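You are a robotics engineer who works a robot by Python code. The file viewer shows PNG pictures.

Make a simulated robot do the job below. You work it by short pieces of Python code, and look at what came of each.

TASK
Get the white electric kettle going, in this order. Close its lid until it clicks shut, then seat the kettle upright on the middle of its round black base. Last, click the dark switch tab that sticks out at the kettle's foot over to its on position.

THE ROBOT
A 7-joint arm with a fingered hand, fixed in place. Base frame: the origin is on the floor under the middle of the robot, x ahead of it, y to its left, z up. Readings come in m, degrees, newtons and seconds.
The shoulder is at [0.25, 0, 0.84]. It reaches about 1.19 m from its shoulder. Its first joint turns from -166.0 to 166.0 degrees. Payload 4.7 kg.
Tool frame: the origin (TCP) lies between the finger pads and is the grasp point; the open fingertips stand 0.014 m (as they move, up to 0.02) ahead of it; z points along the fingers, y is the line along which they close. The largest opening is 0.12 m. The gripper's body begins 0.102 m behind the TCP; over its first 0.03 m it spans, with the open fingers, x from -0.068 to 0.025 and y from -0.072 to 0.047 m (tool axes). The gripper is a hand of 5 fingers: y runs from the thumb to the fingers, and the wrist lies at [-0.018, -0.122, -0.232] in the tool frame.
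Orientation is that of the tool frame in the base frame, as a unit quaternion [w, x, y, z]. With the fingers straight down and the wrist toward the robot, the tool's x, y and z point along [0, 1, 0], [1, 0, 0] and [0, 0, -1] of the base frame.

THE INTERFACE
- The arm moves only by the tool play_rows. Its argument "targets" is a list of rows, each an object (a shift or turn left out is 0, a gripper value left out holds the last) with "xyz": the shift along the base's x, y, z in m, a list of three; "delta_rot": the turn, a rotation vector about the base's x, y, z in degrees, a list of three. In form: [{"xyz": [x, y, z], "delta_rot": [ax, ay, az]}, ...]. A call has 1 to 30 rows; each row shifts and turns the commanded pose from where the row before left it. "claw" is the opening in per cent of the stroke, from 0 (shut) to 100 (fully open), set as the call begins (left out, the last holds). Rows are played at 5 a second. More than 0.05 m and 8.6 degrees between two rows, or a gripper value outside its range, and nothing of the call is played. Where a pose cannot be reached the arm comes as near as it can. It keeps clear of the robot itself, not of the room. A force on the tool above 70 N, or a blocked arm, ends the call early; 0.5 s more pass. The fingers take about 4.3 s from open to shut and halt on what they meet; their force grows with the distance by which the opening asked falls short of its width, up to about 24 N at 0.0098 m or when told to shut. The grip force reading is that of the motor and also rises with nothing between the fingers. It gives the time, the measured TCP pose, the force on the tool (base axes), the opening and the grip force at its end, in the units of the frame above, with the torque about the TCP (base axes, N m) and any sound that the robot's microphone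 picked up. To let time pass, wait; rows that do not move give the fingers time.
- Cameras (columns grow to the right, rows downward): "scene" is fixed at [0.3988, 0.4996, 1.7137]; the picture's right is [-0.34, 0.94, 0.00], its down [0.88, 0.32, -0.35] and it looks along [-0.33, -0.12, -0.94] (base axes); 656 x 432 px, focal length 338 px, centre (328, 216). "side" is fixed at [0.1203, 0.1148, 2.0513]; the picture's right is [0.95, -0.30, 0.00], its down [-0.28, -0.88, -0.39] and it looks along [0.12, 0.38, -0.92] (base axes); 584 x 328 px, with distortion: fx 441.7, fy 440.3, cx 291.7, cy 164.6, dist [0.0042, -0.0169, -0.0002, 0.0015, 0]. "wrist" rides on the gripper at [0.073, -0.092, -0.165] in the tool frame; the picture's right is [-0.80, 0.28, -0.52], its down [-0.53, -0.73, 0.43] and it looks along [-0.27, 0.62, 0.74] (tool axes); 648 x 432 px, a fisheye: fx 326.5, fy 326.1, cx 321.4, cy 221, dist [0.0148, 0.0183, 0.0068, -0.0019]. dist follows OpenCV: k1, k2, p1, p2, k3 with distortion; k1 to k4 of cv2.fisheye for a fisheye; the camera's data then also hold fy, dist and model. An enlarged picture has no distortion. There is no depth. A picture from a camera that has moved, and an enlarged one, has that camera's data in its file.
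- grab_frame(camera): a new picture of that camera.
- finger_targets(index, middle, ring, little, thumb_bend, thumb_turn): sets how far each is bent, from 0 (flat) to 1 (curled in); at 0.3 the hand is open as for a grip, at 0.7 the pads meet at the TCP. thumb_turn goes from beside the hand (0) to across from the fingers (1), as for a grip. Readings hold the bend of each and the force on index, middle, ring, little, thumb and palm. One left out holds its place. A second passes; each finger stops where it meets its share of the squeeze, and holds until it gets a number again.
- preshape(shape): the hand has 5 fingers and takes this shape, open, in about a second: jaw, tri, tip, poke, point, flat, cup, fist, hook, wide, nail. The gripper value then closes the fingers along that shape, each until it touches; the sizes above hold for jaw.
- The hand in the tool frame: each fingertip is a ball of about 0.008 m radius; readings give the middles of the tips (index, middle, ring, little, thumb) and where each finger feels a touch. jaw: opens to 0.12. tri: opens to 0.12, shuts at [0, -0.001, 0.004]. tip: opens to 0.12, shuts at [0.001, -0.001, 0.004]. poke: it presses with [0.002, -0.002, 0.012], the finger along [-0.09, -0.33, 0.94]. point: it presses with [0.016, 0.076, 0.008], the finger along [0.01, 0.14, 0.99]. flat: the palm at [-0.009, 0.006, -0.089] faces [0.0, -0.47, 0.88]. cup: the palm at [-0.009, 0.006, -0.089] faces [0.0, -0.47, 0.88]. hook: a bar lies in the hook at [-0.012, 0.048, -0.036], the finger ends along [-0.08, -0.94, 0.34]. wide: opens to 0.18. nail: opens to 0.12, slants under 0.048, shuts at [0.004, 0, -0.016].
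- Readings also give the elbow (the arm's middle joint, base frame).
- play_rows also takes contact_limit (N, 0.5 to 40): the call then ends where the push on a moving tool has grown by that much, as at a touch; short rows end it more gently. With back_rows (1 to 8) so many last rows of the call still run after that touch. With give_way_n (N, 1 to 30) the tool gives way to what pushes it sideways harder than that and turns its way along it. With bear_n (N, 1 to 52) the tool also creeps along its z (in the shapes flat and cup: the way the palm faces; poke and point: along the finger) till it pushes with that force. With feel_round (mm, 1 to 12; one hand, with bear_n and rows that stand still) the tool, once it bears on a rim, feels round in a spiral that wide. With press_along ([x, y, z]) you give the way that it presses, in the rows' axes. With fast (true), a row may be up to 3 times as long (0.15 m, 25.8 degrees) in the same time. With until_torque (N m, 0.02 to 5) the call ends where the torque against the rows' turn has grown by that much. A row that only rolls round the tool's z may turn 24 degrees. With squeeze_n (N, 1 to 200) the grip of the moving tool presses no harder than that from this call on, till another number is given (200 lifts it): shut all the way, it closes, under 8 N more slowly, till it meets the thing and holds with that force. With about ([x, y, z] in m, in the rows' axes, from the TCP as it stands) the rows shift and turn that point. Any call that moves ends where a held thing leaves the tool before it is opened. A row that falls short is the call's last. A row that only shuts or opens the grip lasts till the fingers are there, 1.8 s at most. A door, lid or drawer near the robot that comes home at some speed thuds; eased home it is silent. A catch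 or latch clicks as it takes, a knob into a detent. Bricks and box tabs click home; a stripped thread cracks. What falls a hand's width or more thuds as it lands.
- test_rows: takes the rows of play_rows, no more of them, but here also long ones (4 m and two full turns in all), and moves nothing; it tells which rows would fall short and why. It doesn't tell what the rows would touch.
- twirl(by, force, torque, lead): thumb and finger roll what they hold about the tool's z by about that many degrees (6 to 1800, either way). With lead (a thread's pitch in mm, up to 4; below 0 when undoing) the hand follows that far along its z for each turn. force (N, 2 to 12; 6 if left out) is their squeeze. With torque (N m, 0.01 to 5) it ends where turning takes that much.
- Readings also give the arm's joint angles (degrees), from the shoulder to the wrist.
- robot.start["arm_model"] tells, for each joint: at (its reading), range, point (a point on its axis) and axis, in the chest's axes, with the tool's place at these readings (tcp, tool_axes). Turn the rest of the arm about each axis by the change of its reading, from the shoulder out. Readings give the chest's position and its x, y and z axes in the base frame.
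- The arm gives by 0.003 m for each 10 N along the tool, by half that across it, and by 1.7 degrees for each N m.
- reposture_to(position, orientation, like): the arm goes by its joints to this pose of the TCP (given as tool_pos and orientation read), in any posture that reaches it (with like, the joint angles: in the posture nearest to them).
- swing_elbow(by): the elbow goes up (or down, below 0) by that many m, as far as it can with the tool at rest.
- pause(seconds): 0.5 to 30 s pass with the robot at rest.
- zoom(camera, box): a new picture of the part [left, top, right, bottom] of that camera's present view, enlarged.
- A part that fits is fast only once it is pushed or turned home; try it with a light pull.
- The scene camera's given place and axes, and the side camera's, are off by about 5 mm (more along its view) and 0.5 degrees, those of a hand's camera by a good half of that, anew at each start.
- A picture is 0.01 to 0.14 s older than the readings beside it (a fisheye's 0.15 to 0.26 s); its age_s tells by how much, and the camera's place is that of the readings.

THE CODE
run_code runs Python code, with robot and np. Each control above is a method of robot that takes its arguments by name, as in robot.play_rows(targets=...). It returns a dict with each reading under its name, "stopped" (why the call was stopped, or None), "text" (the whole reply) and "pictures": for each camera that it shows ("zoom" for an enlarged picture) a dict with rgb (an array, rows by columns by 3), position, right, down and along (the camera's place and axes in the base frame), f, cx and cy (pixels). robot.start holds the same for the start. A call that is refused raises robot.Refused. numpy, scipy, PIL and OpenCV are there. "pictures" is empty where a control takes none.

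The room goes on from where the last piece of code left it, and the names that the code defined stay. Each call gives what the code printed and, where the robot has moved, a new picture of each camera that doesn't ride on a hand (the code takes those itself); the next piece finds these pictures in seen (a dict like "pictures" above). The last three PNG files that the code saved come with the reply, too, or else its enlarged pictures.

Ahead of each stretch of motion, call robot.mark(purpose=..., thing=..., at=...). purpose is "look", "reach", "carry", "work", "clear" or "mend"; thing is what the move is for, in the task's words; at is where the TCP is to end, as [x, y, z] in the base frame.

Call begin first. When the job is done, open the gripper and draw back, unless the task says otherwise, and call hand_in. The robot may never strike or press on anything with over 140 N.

Request:
begin()

```text
The code runs in /workdir/runs/start0.
t: 0.0
tool_pos: [0.4238, 0.015, 0.9086]
orientation: [-0.103, 0.696, 0.702, -0.112]
wrist_force: [0.8, -0.7, -0.7]
wrist_torque: [0.01, -0.02, 0.01]
grip_width: 0.1195
finger_force: 0.1
shape: jaw
bend: [0.3, 0.3, 0.3, 0.3, 0.3, 0.97]
finger forces: [0.0, 0.0, 0.0, 0.0, 0.0, 0.1]
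fingertips: [[0.0075, 0.0677, 0.0044], [-0.0122, 0.0672, 0.005], [-0.0341, 0.0692, 0.0007], [-0.0515, 0.0675, -0.0217], [-0.0004, -0.0691, 0.0034]]
joint angles: [0.6, -43.7, 0.2, 146.4, -0.2, 57.5, -1.2]
elbow: [-0.0563, 0.0029, 1.2201]
chest position: [0.2504, -0.0001, 0.8397]
chest axes: [[1.0, 0.0, -0.0001], [0.0, 1.0, 0.0], [0.0001, 0.0, 1.0]]
at 0 s; pictures: scene, side
```

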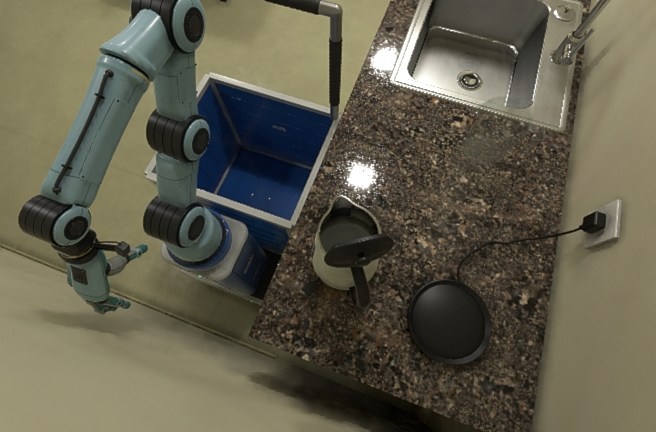

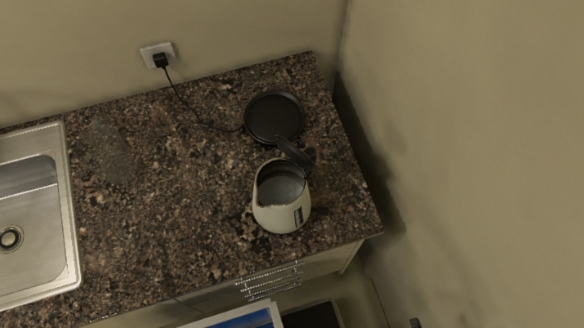

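```python
from PIL import Image
print(robot.start.keys())
print(robot.start["arm_model"])
for k,v in robot.start["pictures"].items():
    print(k,{a:b for a,b in v.items() if a!='rgb'})
z1=robot.zoom(camera="scene",box=[290,180,430,320])
z2=robot.zoom(camera="side",box=[225,120,345,240])
w=robot.grab_frame(camera="wrist")
print(z1['text']);print(z2['text']);print(w['text'])
Image.fromarray(z1['pictures']['zoom']['rgb']).save('z1.png')
Image.fromarray(z2['pictures']['zoom']['rgb']).save('z2.png')
Image.fromarray(w['pictures']['wrist']['rgb']).save('w.png')
```

```text
dict_keys(['stopped', 'text', 't', 'tool_pos', 'orientation', 'wrist_force', 'wrist_torque', 'grip_width', 'finger_force', 'shape', 'bend', 'finger forces', 'fingertips', 'joint angles', 'elbow', 'chest position', 'chest axes', 'pictures', 'arm_model'])
{'at': [0.61, -43.69, 0.22, 146.36, -0.23, 57.46, -1.18], 'range': [[-164.0, 164.0], [-84.0, 118.0], [-26.0, 95.0], [2.0, 147.0], [-164.0, 164.0], [-115.0, 115.0], [-172.0, 172.0]], 'point': [[0.0, 0.0, -0.1599], [-0.0001, 0.0, 0.0001], [-0.1685, 0.0018, 0.1764], [-0.3053, 0.0032, 0.3826], [-0.161, 0.0017, 0.3931], [0.1256, -0.0014, 0.3276], [0.1492, -0.0019, 0.2616]], 'axis': [[0.0001, 0.0, -1.0], [0.0107, 0.9999, 0.0], [0.0107, 0.9999, 0.0], [0.0107, 0.9999, 0.0], [0.9748, -0.0104, -0.223], [0.0098, 0.9999, -0.0039], [0.3363, -0.007, -0.9417]], 'slides': [False, False, False, False, False, False, False], 'tcp': [0.1731, 0.0141, 0.0692], 'tool_axes': [[-0.0096, 0.9999, -0.0108], [0.9545, 0.0059, -0.2983], [-0.2982, -0.0132, -0.9544]]}
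scene {'position': array([0.3988, 0.4996, 1.7137]), 'right': array([-0.3428,  0.9394,  0.    ]), 'down': array([ 0.8804,  0.3213, -0.3488]), 'along': array([-0.3277, -0.1196, -0.9372]), 'f': 337.9, 'cx': 328.0, 'cy': 216.0, 'age_s': 0.119}
wrist {'position': array([0.3838, 0.0892, 1.0928]), 'right': array([ 0.4307, -0.7949,  0.4273]), 'down': array([-0.8204, -0.5422, -0.1817]), 'along': array([ 0.3761, -0.2723, -0.8856]), 'f': 326.5, 'cx': 321.4, 'cy': 221.0, 'fy': 326.1, 'dist': array([ 0.0148,  0.0183,  0.0068, -0.0019]), 'model': 'fisheye', 'age_s': 0.207}
side {'position': array([0.1203, 0.1148, 2.0513]), 'right': array([ 0.9538, -0.3003,  0.    ]), 'down': array([-0.2761, -0.877 , -0.3932]), 'along': array([ 0.1181,  0.375 , -0.9195]), 'f': 441.7, 'cx': 291.7, 'cy': 164.6, 'fy': 440.3, 'dist': array([ 0.0042, -0.0169, -0.0002,  0.0015,  0.    ]), 'model': 'radial', 'age_s': 0.102}
3.09 times; it has an f, cx and cy of its own
2.72 times; it has an f, cx and cy of its own
taken
at 0 s; pictures: z1.png, z2.png, w.png
```

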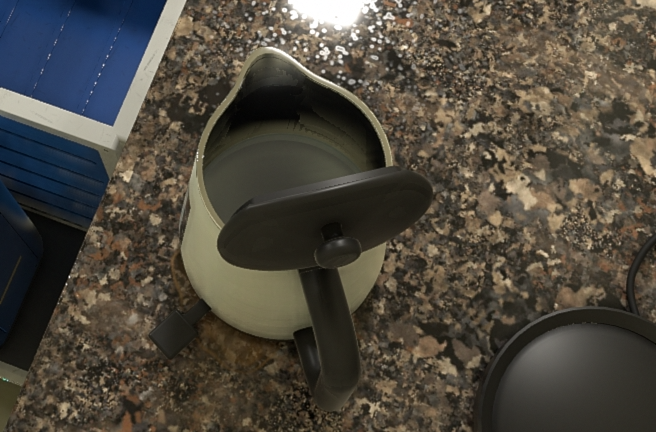

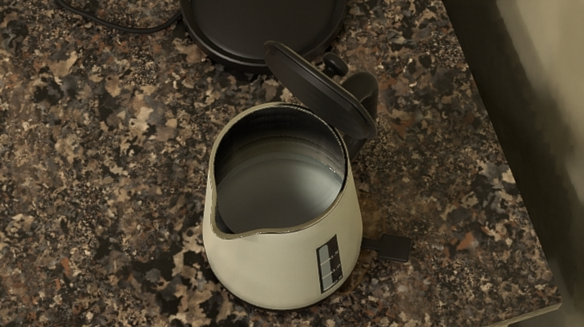

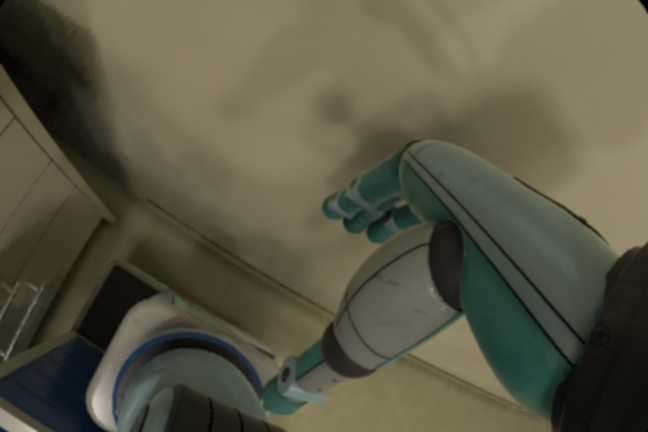

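```python
import cv2
Z={}
def zoom(cam,box,name,scale=2):
    z=robot.zoom(camera=cam,box=box)['pictures']['zoom']
    Z[name]=z
    im=Image.fromarray(z['rgb']); 
    im=im.resize((im.width*scale,im.height*scale),Image.LANCZOS)
    a=(np.array(im)/255.)**0.65*255
    Image.fromarray(a.astype(np.uint8)).save(name+'.png')
    print(name,z['rgb'].shape,{a:b for a,b in z.items() if a!='rgb'})
    return z
zoom('scene',[295,190,415,320],'a')
zoom('side',[240,130,340,240],'b')
zoom('scene',[395,270,505,375],'c')
```

```text
a (432, 656, 3) {'position': array([0.3988, 0.4996, 1.7137]), 'right': array([-0.3428,  0.9394,  0.    ]), 'down': array([ 0.8804,  0.3213, -0.3488]), 'along': array([-0.3277, -0.1196, -0.9372]), 'f': 1122.8, 'cx': 238.3, 'cy': 86.4, 'age_s': 0.119}
b (327, 584, 3) {'position': array([0.1203, 0.1148, 2.0513]), 'right': array([ 0.9538, -0.3003,  0.    ]), 'down': array([-0.2761, -0.877 , -0.3932]), 'along': array([ 0.1181,  0.375 , -0.9195]), 'f': 1309.5, 'cx': 297.0, 'cy': 102.9, 'age_s': 0.102}
c (432, 656, 3) {'position': array([0.3988, 0.4996, 1.7137]), 'right': array([-0.3428,  0.9394,  0.    ]), 'down': array([ 0.8804,  0.3213, -0.3488]), 'along': array([-0.3277, -0.1196, -0.9372]), 'f': 1390.1, 'cx': -173.9, 'cy': -222.2, 'age_s': 0.119}
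at 0 s; pictures: a.png, b.png, c.png
```

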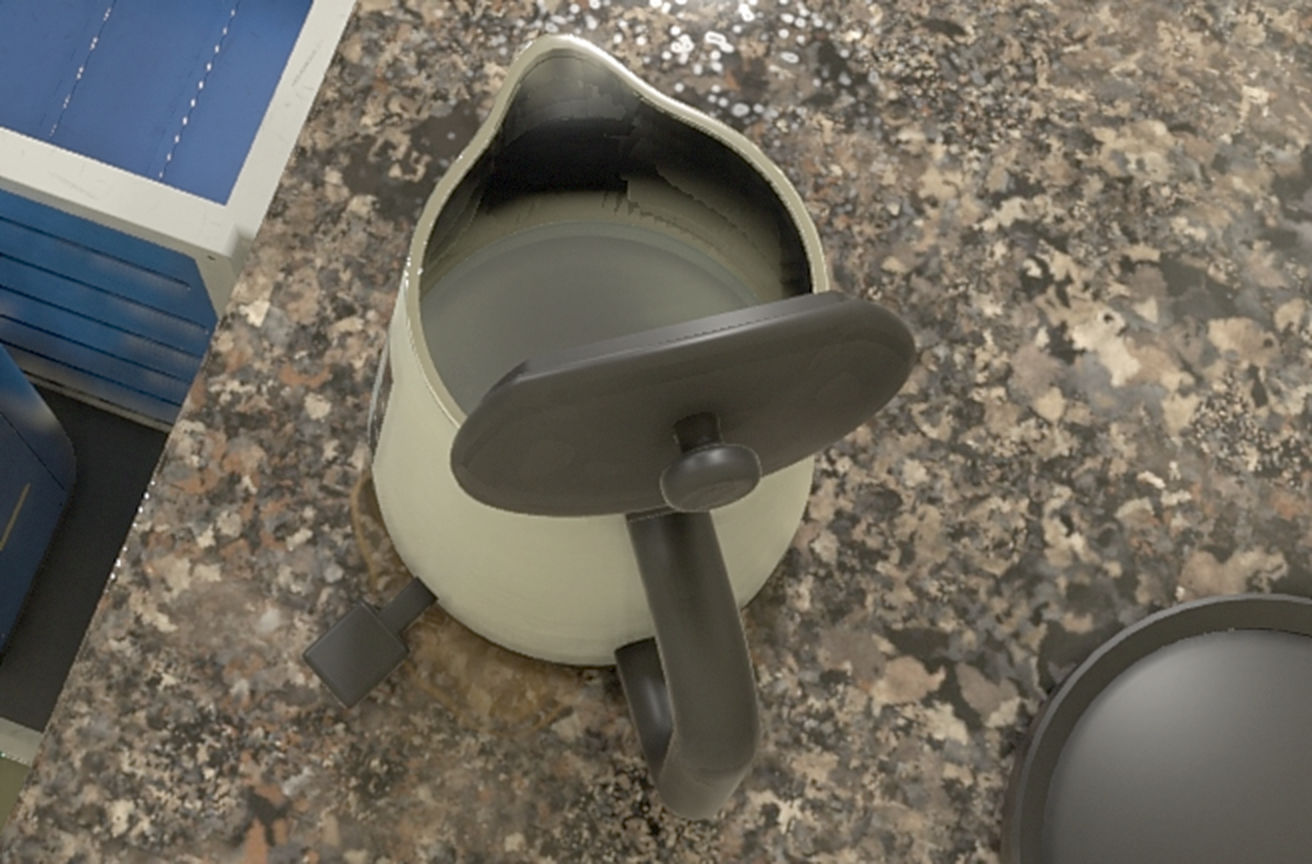

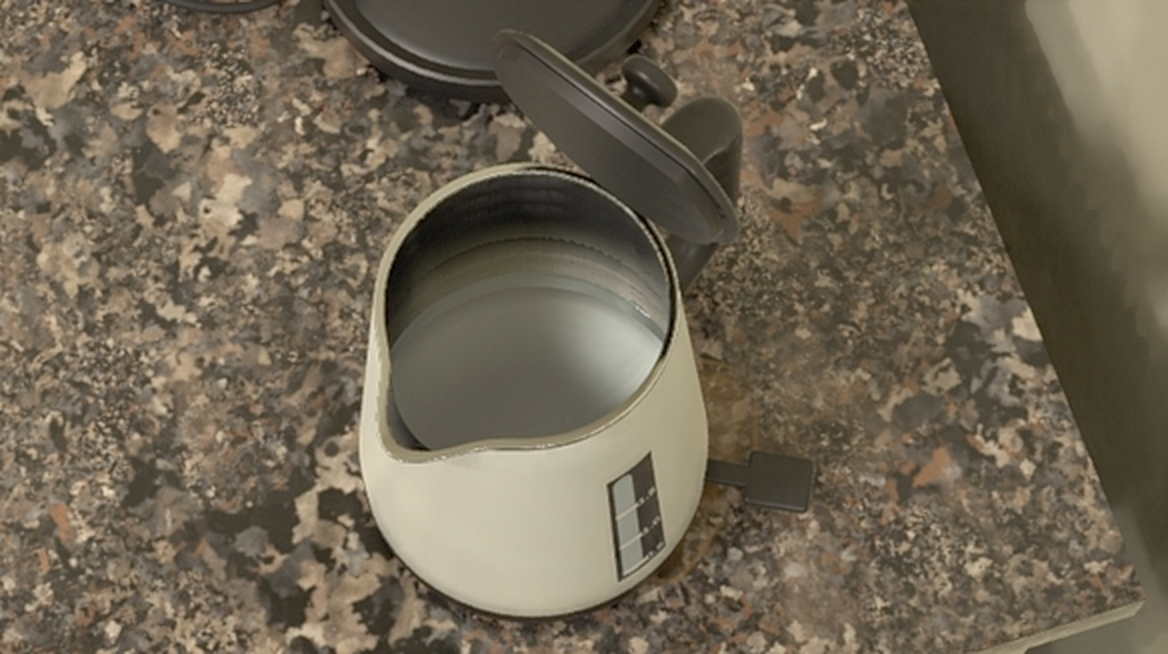

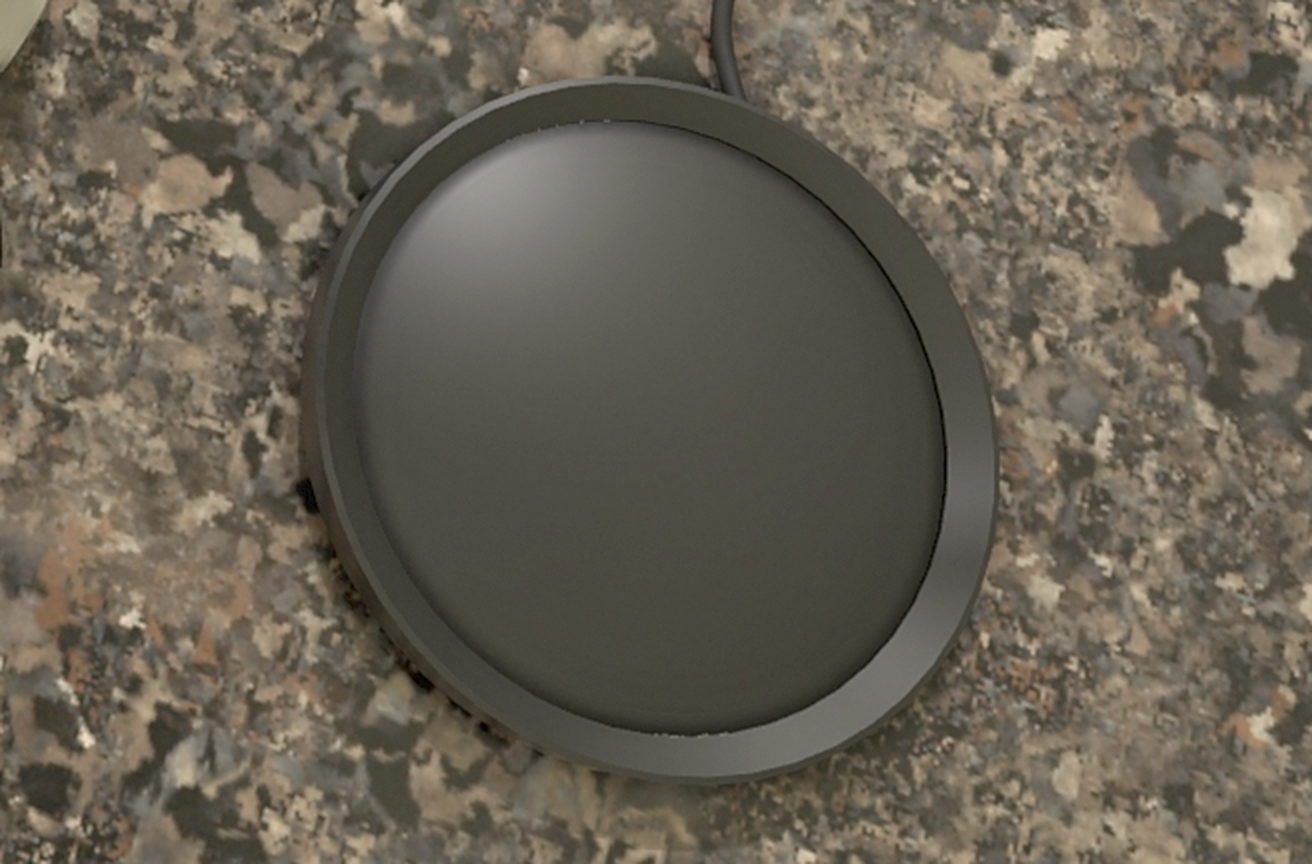

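```python
def ray(c,u,v,s=1):
    u=(u+0.5)/s-0.5 if s!=1 else u; v=(v+0.5)/s-0.5 if s!=1 else v
    fy=c.get('fy',c['f'])
    x=(u-c['cx'])/c['f']; y=(v-c['cy'])/fy
    if c.get('model')=='fisheye':
        K=np.array([[c['f'],0,c['cx']],[0,fy,c['cy']],[0,0,1]])
        x,y=cv2.fisheye.undistortPoints(np.array([[[u,v]]],float),K,np.array(c['dist'],float))[0,0]
    elif c.get('model')=='radial':
        K=np.array([[c['f'],0,c['cx']],[0,fy,c['cy']],[0,0,1]])
        x,y=cv2.undistortPoints(np.array([[[u,v]]],float),K,np.array(c['dist'],float))[0,0]
    d=np.array(c['along'])+x*np.array(c['right'])+y*np.array(c['down'])
    return np.array(c['position']),d/np.linalg.norm(d)
def tri(*rs):
    A=np.zeros((3,3));b=np.zeros(3)
    for o,d in rs:
        M=np.eye(3)-np.outer(d,d);A+=M;b+=M@o
    p=np.linalg.solve(A,b)
    return p,[round(float(np.linalg.norm(np.cross(p-o,d))),4) for o,d in rs]
def onz(r,z):
    o,d=r;return o+d*(z-o[2])/d[2]
def proj(c,P,s=1):
    P=np.atleast_2d(P)-c['position']
    X=np.stack([P@c['right'],P@c['down'],P@c['along']],1)
    fy=c.get('fy',c['f'])
    K=np.array([[c['f'],0,c['cx']],[0,fy,c['cy']],[0,0,1]])
    if c.get('model')=='fisheye':
        uv=cv2.fisheye.projectPoints(X[None],np.zeros(3),np.zeros(3),K,np.array(c['dist'],float))[0][0]
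    elif c.get('model')=='radial':
        uv=cv2.projectPoints(X,np.zeros(3),np.zeros(3),K,np.array(c['dist'],float))[0][:,0]
    else:
        uv=np.stack([c['f']*X[:,0]/X[:,2]+c['cx'],fy*X[:,1]/X[:,2]+c['cy']],1)
    return (uv+0.5)*s-0.5
np.set_printoptions(precision=4,suppress=True)
A,B,C=Z['a'],Z['b'],Z['c']
for n,pa,pb in [('tab1',(408,650),(752,451)),('tab2',(360,600),(746,502)),('tab3',(349,708),(815,462)),('tab4',(303,657),(808,511)),('spout',(555,37),(395,458)),('knob',(712,482),(650,78))]:
    print(n,*tri(ray(A,*pa,2),ray(B,*pb,2)))
S0=robot.start['pictures']
print(tri(ray(S0['scene'],249,337),ray(S0['side'],383,232)))
zoom('side',[230,80,330,180],'d')
zoom('scene',[225,290,315,370],'e')
zoom('side',[340,190,410,260],'f')
```

```text
tab1 [0.2969 0.4376 0.9271] [0.0008, 0.0008]
tab2 [0.2865 0.4158 0.9276] [0.0007, 0.0007]
tab3 [0.3223 0.4251 0.9248] [0.0004, 0.0004]
tab4 [0.3116 0.4041 0.9262] [0.0006, 0.0006]
spout [0.1378 0.4272 1.102 ] [0.0019, 0.0019]
knob [0.2674 0.5123 1.1812] [0.0005, 0.0005]
(array([0.4486, 0.3263, 0.8841]), [0.0036, 0.0036])
d (327, 584, 3) {'position': array([0.1203, 0.1148, 2.0513]), 'right': array([ 0.9538, -0.3003,  0.    ]), 'down': array([-0.2761, -0.877 , -0.3932]), 'along': array([ 0.1181,  0.375 , -0.9195]), 'f': 1439.9, 'cx': 330.1, 'cy': 276.7, 'age_s': 0.102}
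e (432, 656, 3) {'position': array([0.3988, 0.4996, 1.7137]), 'right': array([-0.3428,  0.9394,  0.    ]), 'down': array([ 0.8804,  0.3213, -0.3488]), 'along': array([-0.3277, -0.1196, -0.9372]), 'f': 1824.6, 'cx': 641.2, 'cy': -399.6, 'age_s': 0.119}
f (327, 584, 3) {'position': array([0.1203, 0.1148, 2.0513]), 'right': array([ 0.9538, -0.3003,  0.    ]), 'down': array([-0.2761, -0.877 , -0.3932]), 'along': array([ 0.1181,  0.375 , -0.9195]), 'f': 2060.6, 'cx': -96.2, 'cy': -119.0, 'age_s': 0.102}
at 0 s; pictures: d.png, e.png, f.png
```

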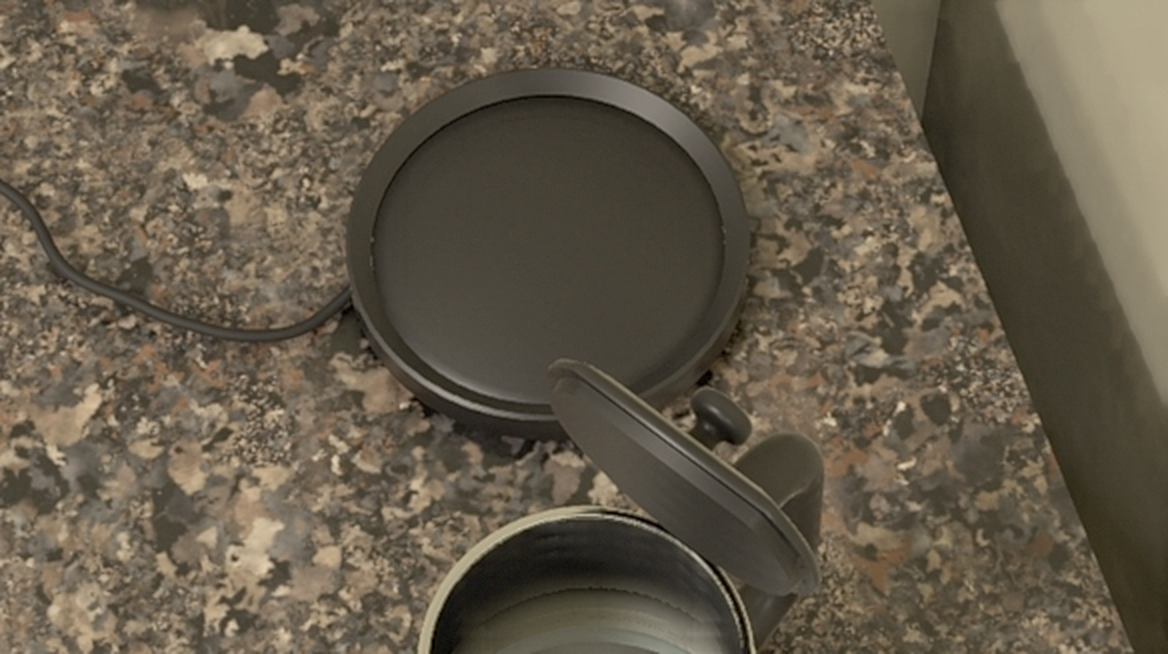

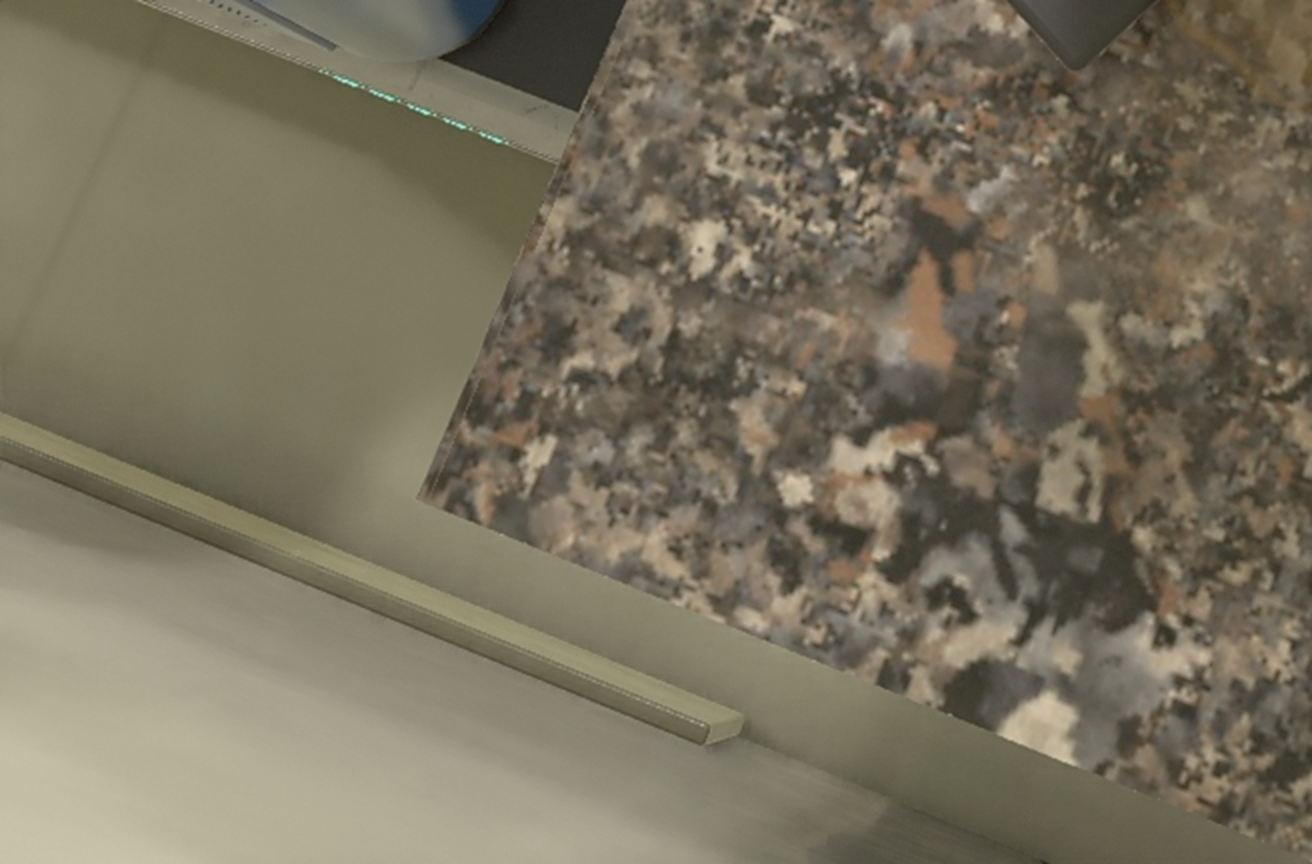

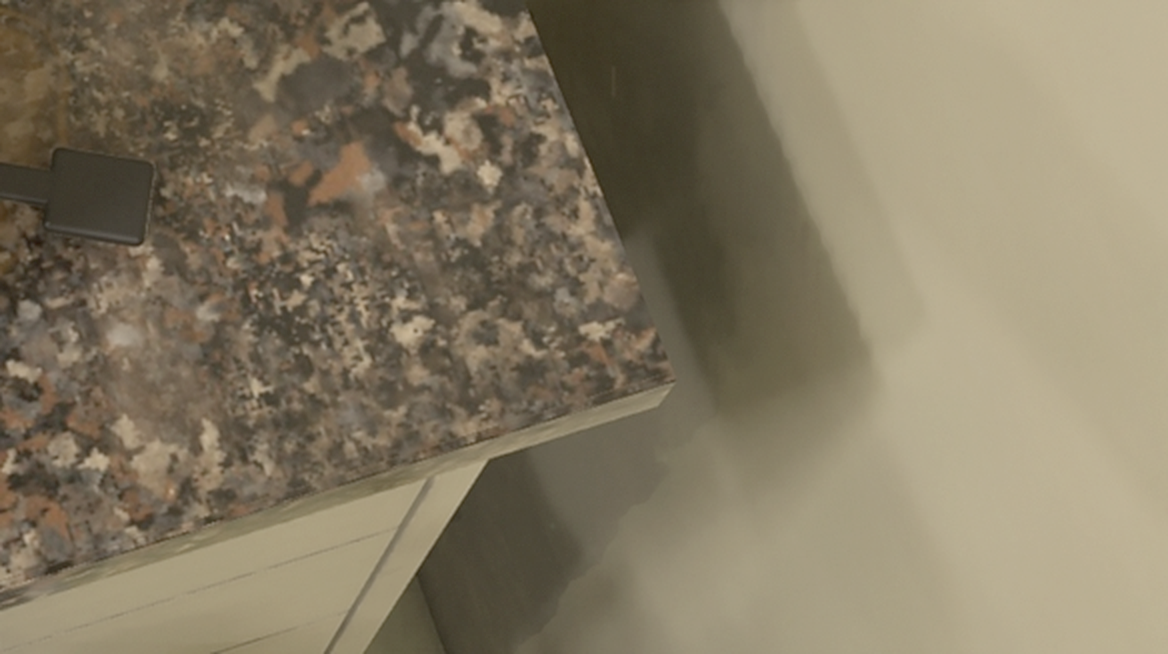

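```python
D,E,F=Z['d'],Z['e'],Z['f']
print('corner',tri(ray(E,418,497,2),ray(F,675,381,2)))
print('spot',tri(ray(E,796,488,2),ray(F,489,174,2)))
print('spot2',tri(ray(E,706,243,2),ray(F,412,329,2)))
print('skirt floor',onz(ray(E,0,412,2),0),onz(ray(E,745,717,2),0))
print('plug', tri(ray(S0['scene'],621,199),ray(S0['side'],140,49)), tri(ray(S0['scene'],619,237),ray(S0['side'],170,42)))
print('counter back corner',onz(ray(S0['side'],312,51),0.89))
from scipy.optimize import least_squares
def circ(c,r,n=720):
    t=np.linspace(0,2*np.pi,n); return np.stack([c[0]+r*np.cos(t),c[1]+r*np.sin(t),np.full(n,c[2])],1)
def fitcirc(obs,x0):
    def res(x):
        out=[]
        for cam,pts in obs:
            for p in pts:
                q=onz(ray(cam,*p,2),x[2]); out.append(np.hypot(q[0]-x[0],q[1]-x[1])-x[3])
        return out
    s=least_squares(res,x0); return s.x,np.abs(s.fun).max()
print('base inner',fitcirc([(C,[(610,121),(740,149),(850,229),(920,335),(946,460),(920,600),(830,700),(690,735),(520,684),(410,570),(357,400),(385,250),(470,160)]),(D,[(540,96),(650,122),(710,190),(724,245),(450,122),(390,185),(372,250),(405,345),(470,391)])],[0.3,0.75,0.9,0.08]))
print('base outer top',fitcirc([(C,[(610,77),(996,460),(700,779),(316,400),(850,163),(950,285),(940,660),(460,115),(350,225),(500,716)]),(D,[(545,68),(748,240),(347,245),(680,116),(420,110),(470,410),(530,421),(700,355)])],[0.3,0.75,0.9,0.09]))
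print('rim outer',fitcirc([(A,[(408,290),(420,220),(420,365),(455,420),(828,280),(805,205),(760,145)]),(B,[(530,163),(450,182),(400,228),(375,290),(680,295),(660,232),(660,375),(610,425)])],[0.2,0.46,1.1,0.06]))
print('bottom',fitcirc([(A,[(440,608),(500,645),(580,665),(760,590)]),(B,[(530,620),(450,600),(600,608),(400,560)])],[0.2,0.46,0.9,0.08]))
```

```text
corner (array([0.4479, 0.3258, 0.9012]), [0.0018, 0.0018])
spot (array([0.4194, 0.3994, 0.9007]), [0.0015, 0.0015])
spot2 (array([0.3805, 0.3624, 0.9034]), [0.0011, 0.0011])
skirt floor [ 0.537  -0.0591  0.    ] [0.539  0.3022 0.    ]
plug (array([-0.0403,  0.9422,  1.1058]), [0.005, 0.005]) (array([0.039 , 0.9459, 1.1011]), [0.0057, 0.0057])
counter back corner [0.4511 0.9486 0.89  ]
base inner (array([0.2625, 0.7423, 0.9088, 0.0806]), np.float64(0.003633400265414588))
base outer top (array([0.2617, 0.7411, 0.9158, 0.0917]), np.float64(0.00387108718092416))
rim outer (array([0.2045, 0.4708, 1.1035, 0.0597]), np.float64(0.001374514571697051))
bottom (array([0.2046, 0.4714, 0.9213, 0.08  ]), np.float64(0.0003431516987169314))
at 0 s; pictures: none, as the robot has not moved
```

```python
K0=np.array([0.2045,0.471,0.9]); ha=np.radians(33.3)
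U=np.array([np.cos(ha),np.sin(ha),0]);V=np.array([-np.sin(ha),np.cos(ha),0]);W=np.array([0,0,1.])
def kf(p): p=np.array(p)-K0; return np.array([p@U,p@V,p@W])
def fk_(u,v,w): return K0+u*U+v*V+w*W
def lidpts(x,n=720):
    t=np.linspace(0,2*np.pi,n)[:,None]; a=np.radians(x[2])
    e=-np.cos(a)*U+np.sin(a)*W
    return fk_(x[0],x[4],x[1])+x[3]*(np.cos(t)*e+np.sin(t)*V)
obs=[(A,[(451,465),(470,495),(520,513),(600,515),(810,453),(880,405),(915,352),(895,315),(850,303),(700,337),(560,378),(480,415)]),(B,[(497,40),(512,30),(560,50),(620,97),(690,155),(728,200),(737,228),(725,243),(500,80)])]
def res(x):
    P=lidpts(x);o=[]
    for cam,pts in obs:
        uv=proj(cam,P,2)
        for p in pts:o.append(np.min(np.linalg.norm(uv-p,axis=1)))
    return o
s=least_squares(res,[0.045,0.27,80,0.06,0],x_scale=[.01,.01,5,.01,.01],diff_step=1e-3);print(s.x,np.round(s.fun,1))
# water edge: ray vs. cone
for cam,p in [(A,(580,222)),(A,(580,190)),(B,(540,275)),(B,(540,238))]:
    r=ray(cam,*p,2)
    print([ (z,round(float(np.hypot(*kf(onz(r,z))[:2])),3)) for z in (0.92,0.94,0.96,0.98,1.0,1.02,1.04)])
zoom('scene',[330,255,390,315],'g')
zoom('side',[280,135,330,185],'h')
zoom('side',[280,190,340,240],'i')
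```

```text
[ 0.0546  0.2619 83.3878  0.0606  0.0004] [ 0.9  2.6  1.4  5.1  2.8  2.5  4.   6.7  8.5 11.3  4.2  6.6  7.5  1.
  2.5  2.1  1.4  1.2  4.5  2.   7.6]
[(0.92, 0.084), (0.94, 0.077), (0.96, 0.07), (0.98, 0.063), (1.0, 0.056), (1.02, 0.049), (1.04, 0.043)]
[(0.92, 0.096), (0.94, 0.089), (0.96, 0.082), (0.98, 0.075), (1.0, 0.067), (1.02, 0.06), (1.04, 0.053)]
[(0.92, 0.084), (0.94, 0.076), (0.96, 0.068), (0.98, 0.06), (1.0, 0.052), (1.02, 0.044), (1.04, 0.037)]
[(0.92, 0.103), (0.94, 0.094), (0.96, 0.086), (0.98, 0.078), (1.0, 0.07), (1.02, 0.061), (1.04, 0.053)]
g (432, 656, 3) {'position': array([0.3988, 0.4996, 1.7137]), 'right': array([-0.3428,  0.9394,  0.    ]), 'down': array([ 0.8804,  0.3213, -0.3488]), 'along': array([-0.3277, -0.1196, -0.9372]), 'f': 2432.8, 'cx': 97.6, 'cy': -280.8, 'age_s': 0.119}
h (327, 584, 3) {'position': array([0.1203, 0.1148, 2.0513]), 'right': array([ 0.9538, -0.3003,  0.    ]), 'down': array([-0.2761, -0.877 , -0.3932]), 'along': array([ 0.1181,  0.375 , -0.9195]), 'f': 2882.2, 'cx': 205.3, 'cy': 193.5, 'age_s': 0.102}
i (327, 584, 3) {'position': array([0.1203, 0.1148, 2.0513]), 'right': array([ 0.9538, -0.3003,  0.    ]), 'down': array([-0.2761, -0.877 , -0.3932]), 'along': array([ 0.1181,  0.375 , -0.9195]), 'f': 2882.2, 'cx': 172.6, 'cy': -166.4, 'age_s': 0.102}
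at 0 s; pictures: g.png, h.png, i.png
```

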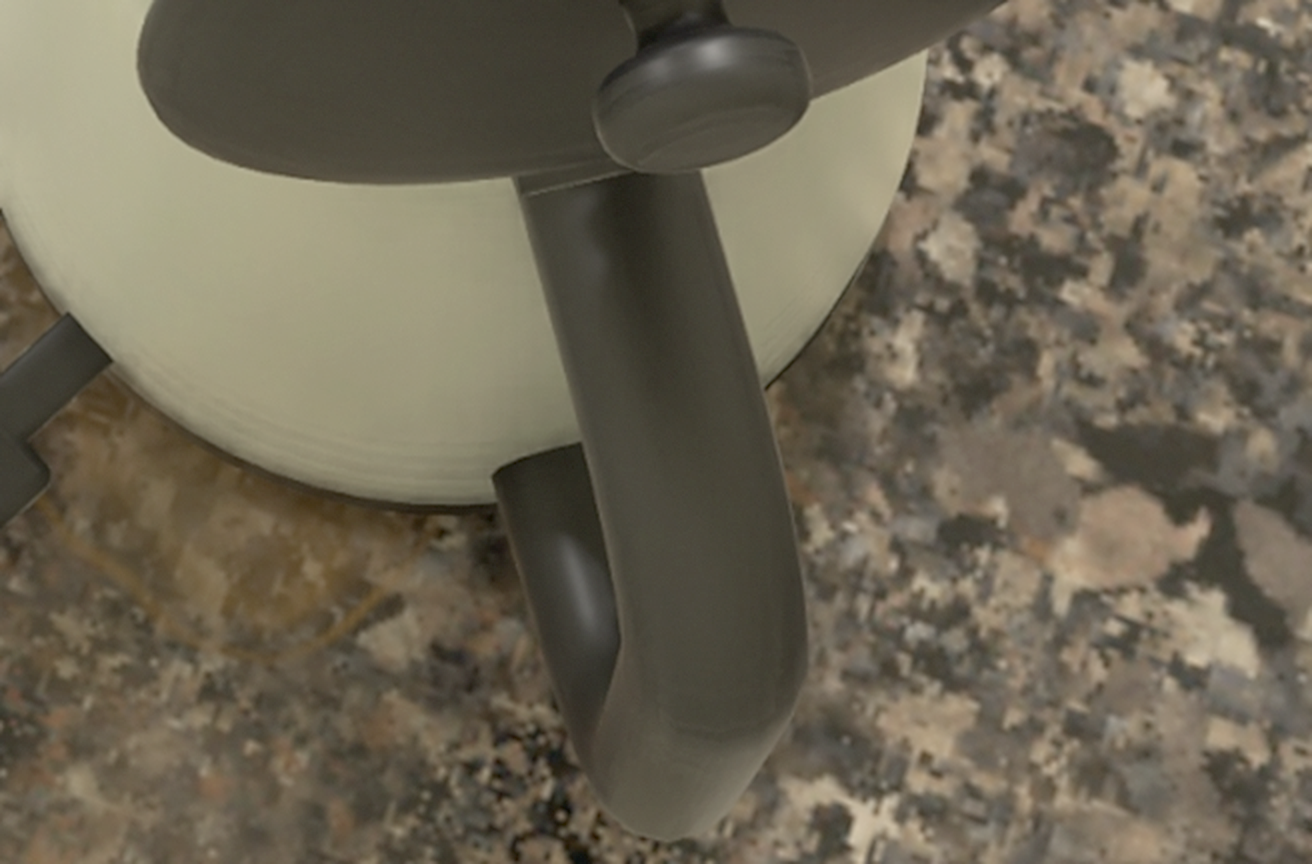

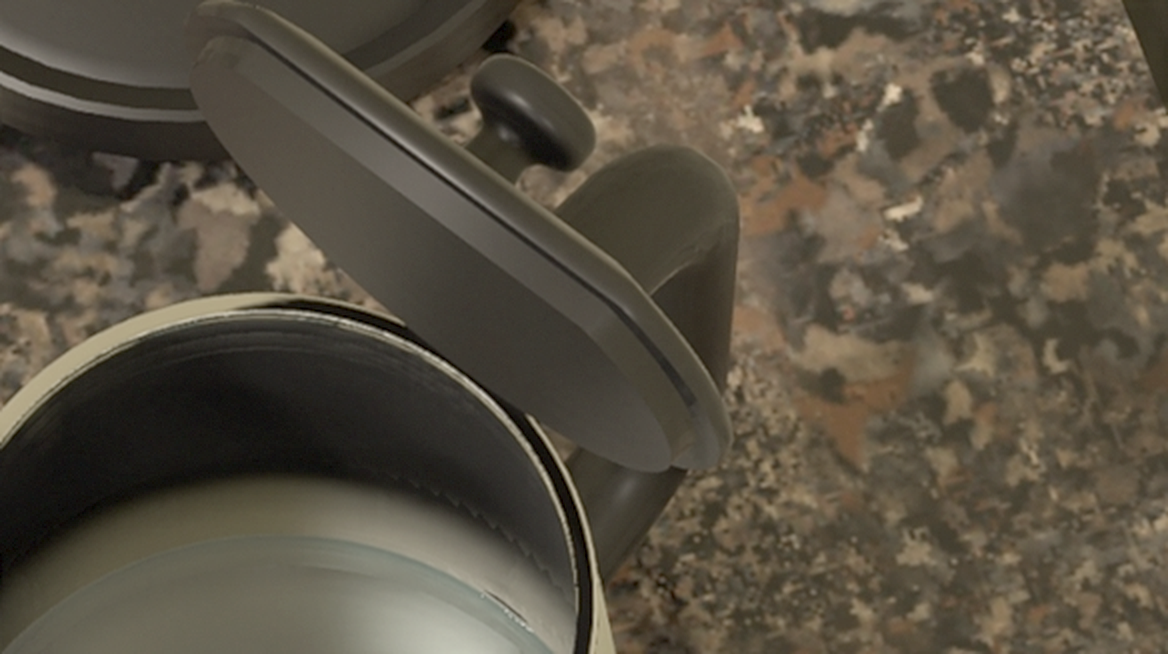

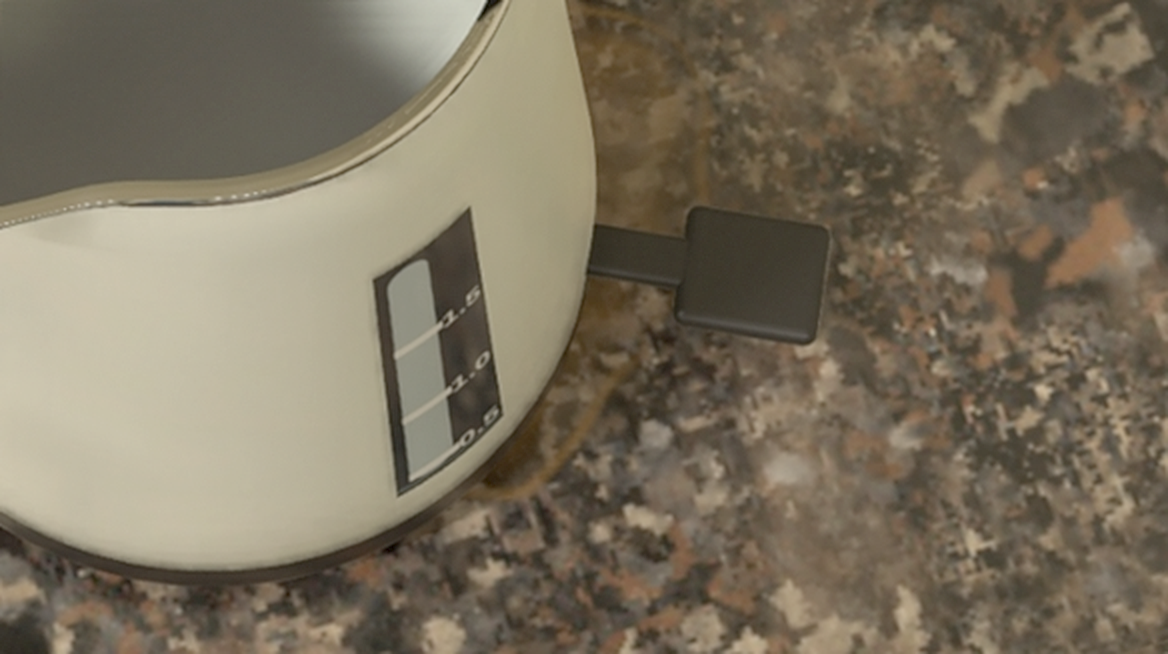

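```python
G,H,I_=Z['g'],Z['h'],Z['i']
def onv(r,v):
    o,d=r; t=(v-(o-K0)@V)/(d@V); return kf(o+t*d)
print('scene near edge')
for p in [(520,195),(580,440),(620,640),(592,780),(495,472)]: print(p,onv(ray(G,*p,2),-0.012))
print('scene far edge')
for p in [(702,172),(770,400),(806,650),(790,725),(700,830)]: print(p,onv(ray(G,*p,2),0.012))
print('side near')
for p in [(650,293),(700,255),(738,215),(728,370),(683,480),(610,580)]: print(p,onv(ray(H,*p,2),-0.011))
print('side far')
for p in [(556,210),(620,160),(665,144),(570,457)]: print(p,onv(ray(H,*p,2),0.011))
from scipy.spatial.transform import Rotation as Rot, Slerp
AM=robot.start['arm_model']; CH=np.array([0.2504,-0.0001,0.8397])
def FK(q,pts=False):
    R=np.eye(3);t=np.zeros(3);PP=[]
    for i in range(7):
        a=np.array(AM['axis'][i]);a=a/np.linalg.norm(a);p=np.array(AM['point'][i])
        PP.append(R@p+t+CH)
        Ri=Rot.from_rotvec(a*np.radians(q[i]-AM['at'][i])).as_matrix()
        t=t+R@(p-Ri@p);R=R@Ri
    P=R@np.array(AM['tcp'])+t+CH; RR=R@np.array(AM['tool_axes']).T
    return (P,RR,np.array(PP)) if pts else (P,RR)
rng=np.array(AM['range'])
def IK(P,R,q0):
    q0=np.clip(np.array(q0,float),rng[:,0]+.1,rng[:,1]-.1)
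    def res(q):
        p,r=FK(q); return np.r_[(p-P)*10,Rot.from_matrix(r@R.T).as_rotvec()*2,(q-q0)*2e-4]
    s=least_squares(res,q0,bounds=(rng[:,0],rng[:,1])); return s.x,np.linalg.norm(s.fun[:6])
def q2R(q): return Rot.from_quat([q[1],q[2],q[3],q[0]]).as_matrix()
def R2q(R): q=Rot.from_matrix(R).as_quat(); return [q[3],q[0],q[1],q[2]]
print(FK(robot.start['joint angles']),q2R(robot.start['orientation']))
zoom('scene',[20,190,170,330],'j')
```

```text
scene near edge
(520, 195) [ 0.0622 -0.012   0.1841]
(580, 440) [ 0.0941 -0.012   0.1797]
(620, 640) [ 0.1184 -0.012   0.166 ]
(592, 780) [ 0.129  -0.012   0.0826]
(495, 472) [ 0.0791 -0.012   0.0541]
scene far edge
(702, 172) [0.0646 0.012  0.1836]
(770, 400) [0.0958 0.012  0.1881]
(806, 650) [0.1247 0.012  0.1605]
(790, 725) [0.1311 0.012  0.127 ]
(700, 830) [ 0.1345  0.012  -0.0092]
side near
(650, 293) [ 0.0985 -0.011   0.1798]
(700, 255) [ 0.1142 -0.011   0.17  ]
(738, 215) [ 0.1259 -0.011   0.1682]
(728, 370) [ 0.1294 -0.011   0.0884]
(683, 480) [ 0.1172 -0.011   0.053 ]
(610, 580) [ 0.0936 -0.011   0.0434]
side far
(556, 210) [0.0979 0.011  0.1871]
(620, 160) [0.1175 0.011  0.1767]
(665, 144) [0.1322 0.011  0.1598]
(570, 457) [0.1076 0.011  0.0497]
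(array([0.4231, 0.0141, 0.9087]), array([[-0.01  ,  0.9542, -0.299 ],
       [ 0.9999,  0.0064, -0.0129],
       [-0.0104, -0.2991, -0.9541]])) [[-0.0103  0.9538 -0.3004]
 [ 0.9999  0.0065 -0.0139]
 [-0.0113 -0.3005 -0.9537]]
j (432, 656, 3) {'position': array([0.3988, 0.4996, 1.7137]), 'right': array([-0.3428,  0.9394,  0.    ]), 'down': array([ 0.8804,  0.3213, -0.3488]), 'along': array([-0.3277, -0.1196, -0.9372]), 'f': 1042.6, 'cx': 1012.1, 'cy': 80.2, 'age_s': 0.119}
at 0 s; pictures: j.png
```

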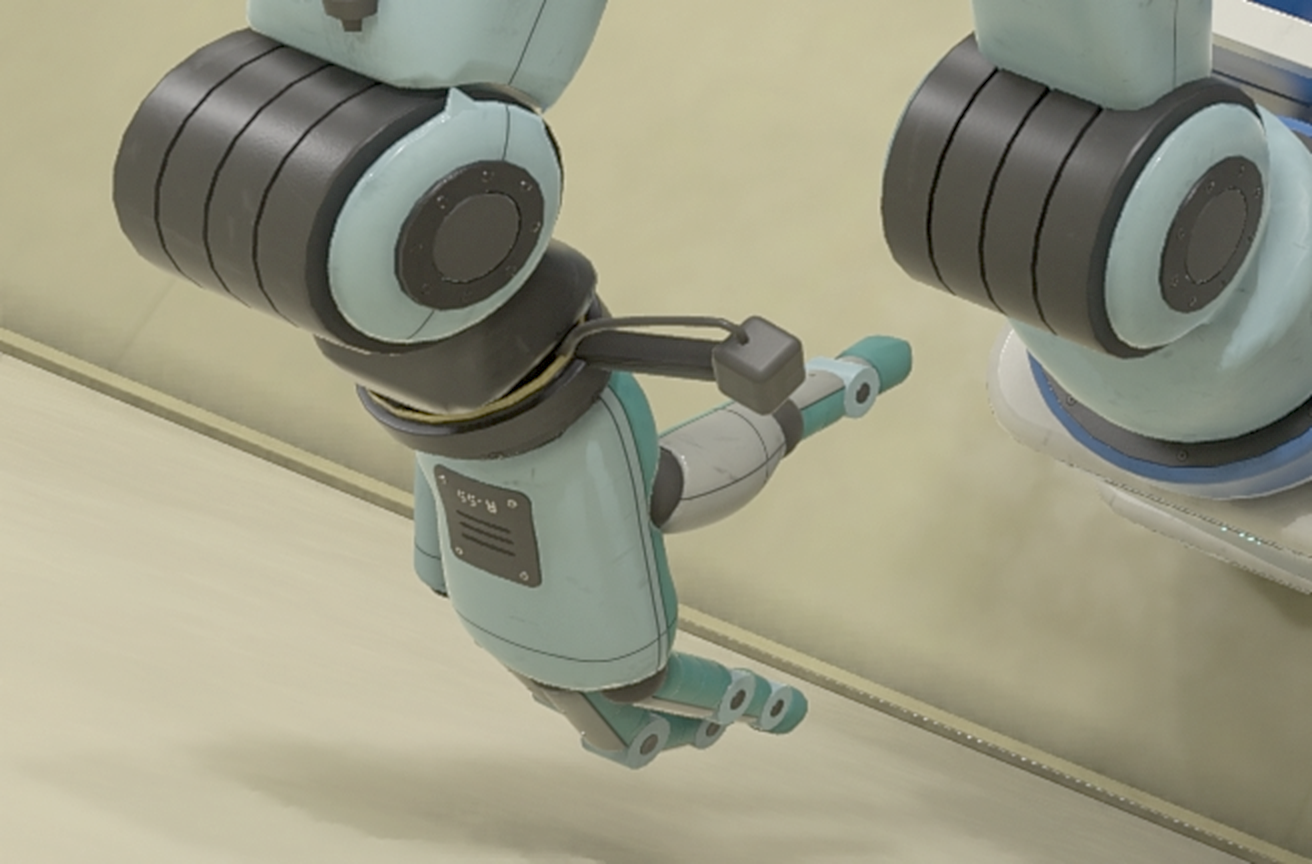

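```python
robot.mark(purpose="reach",thing="kettle lid",at=list(map(float,fk_(0.085,-0.015,0.305))))
r=robot.preshape(shape="poke");print(r['text'])
zoom('scene',[50,230,170,330],'j')
def wrist(name,scale=2):
    z=robot.grab_frame(camera='wrist')['pictures']['wrist'];Z[name]=z
    im=Image.fromarray(z['rgb']); im=im.resize((im.width*scale,im.height*scale),Image.LANCZOS)
    Image.fromarray(((np.array(im)/255.)**0.65*255).astype(np.uint8)).save(name+'.png'); return z
wrist('w0');
```

```text
t: 1.6
tool_pos: [0.4237, 0.0149, 0.9087]
orientation: [-0.102, 0.697, 0.701, -0.111]
wrist_force: [-0.4, -0.2, 0.0]
wrist_torque: [0.0, 0.0, 0.02]
grip_width: 0.0
finger_force: 0.1
shape: poke
bend: [0.69, 0.92, 0.93, 0.93, 1.0, 0.92]
finger forces: [0.0, 0.1, 0.0, 0.0, 0.0, 0.1]
fingertips: [[0.0019, 0.0041, 0.0047], [-0.0102, -0.004, -0.0541], [-0.0297, -0.0086, -0.061], [-0.0457, -0.0098, -0.0668], [0.014, 0.0005, -0.0432]]
joint angles: [0.6, -43.7, 0.2, 146.4, -0.3, 57.5, -1.2]
elbow: [-0.0573, 0.0034, 1.2227]
chest position: [0.2504, -0.0001, 0.8397]
chest axes: [[1.0, 0.0, -0.0001], [0.0, 1.0, 0.0], [0.0001, 0.0, 1.0]]
j (432, 656, 3) {'position': array([0.3988, 0.4996, 1.7137]), 'right': array([-0.3428,  0.9394,  0.    ]), 'down': array([ 0.8804,  0.3213, -0.3488]), 'along': array([-0.3277, -0.1196, -0.9372]), 'f': 1459.7, 'cx': 1269.8, 'cy': -60.5, 'age_s': 0.113}
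at 2 s; pictures: scene, side, j.png, w0.png
```

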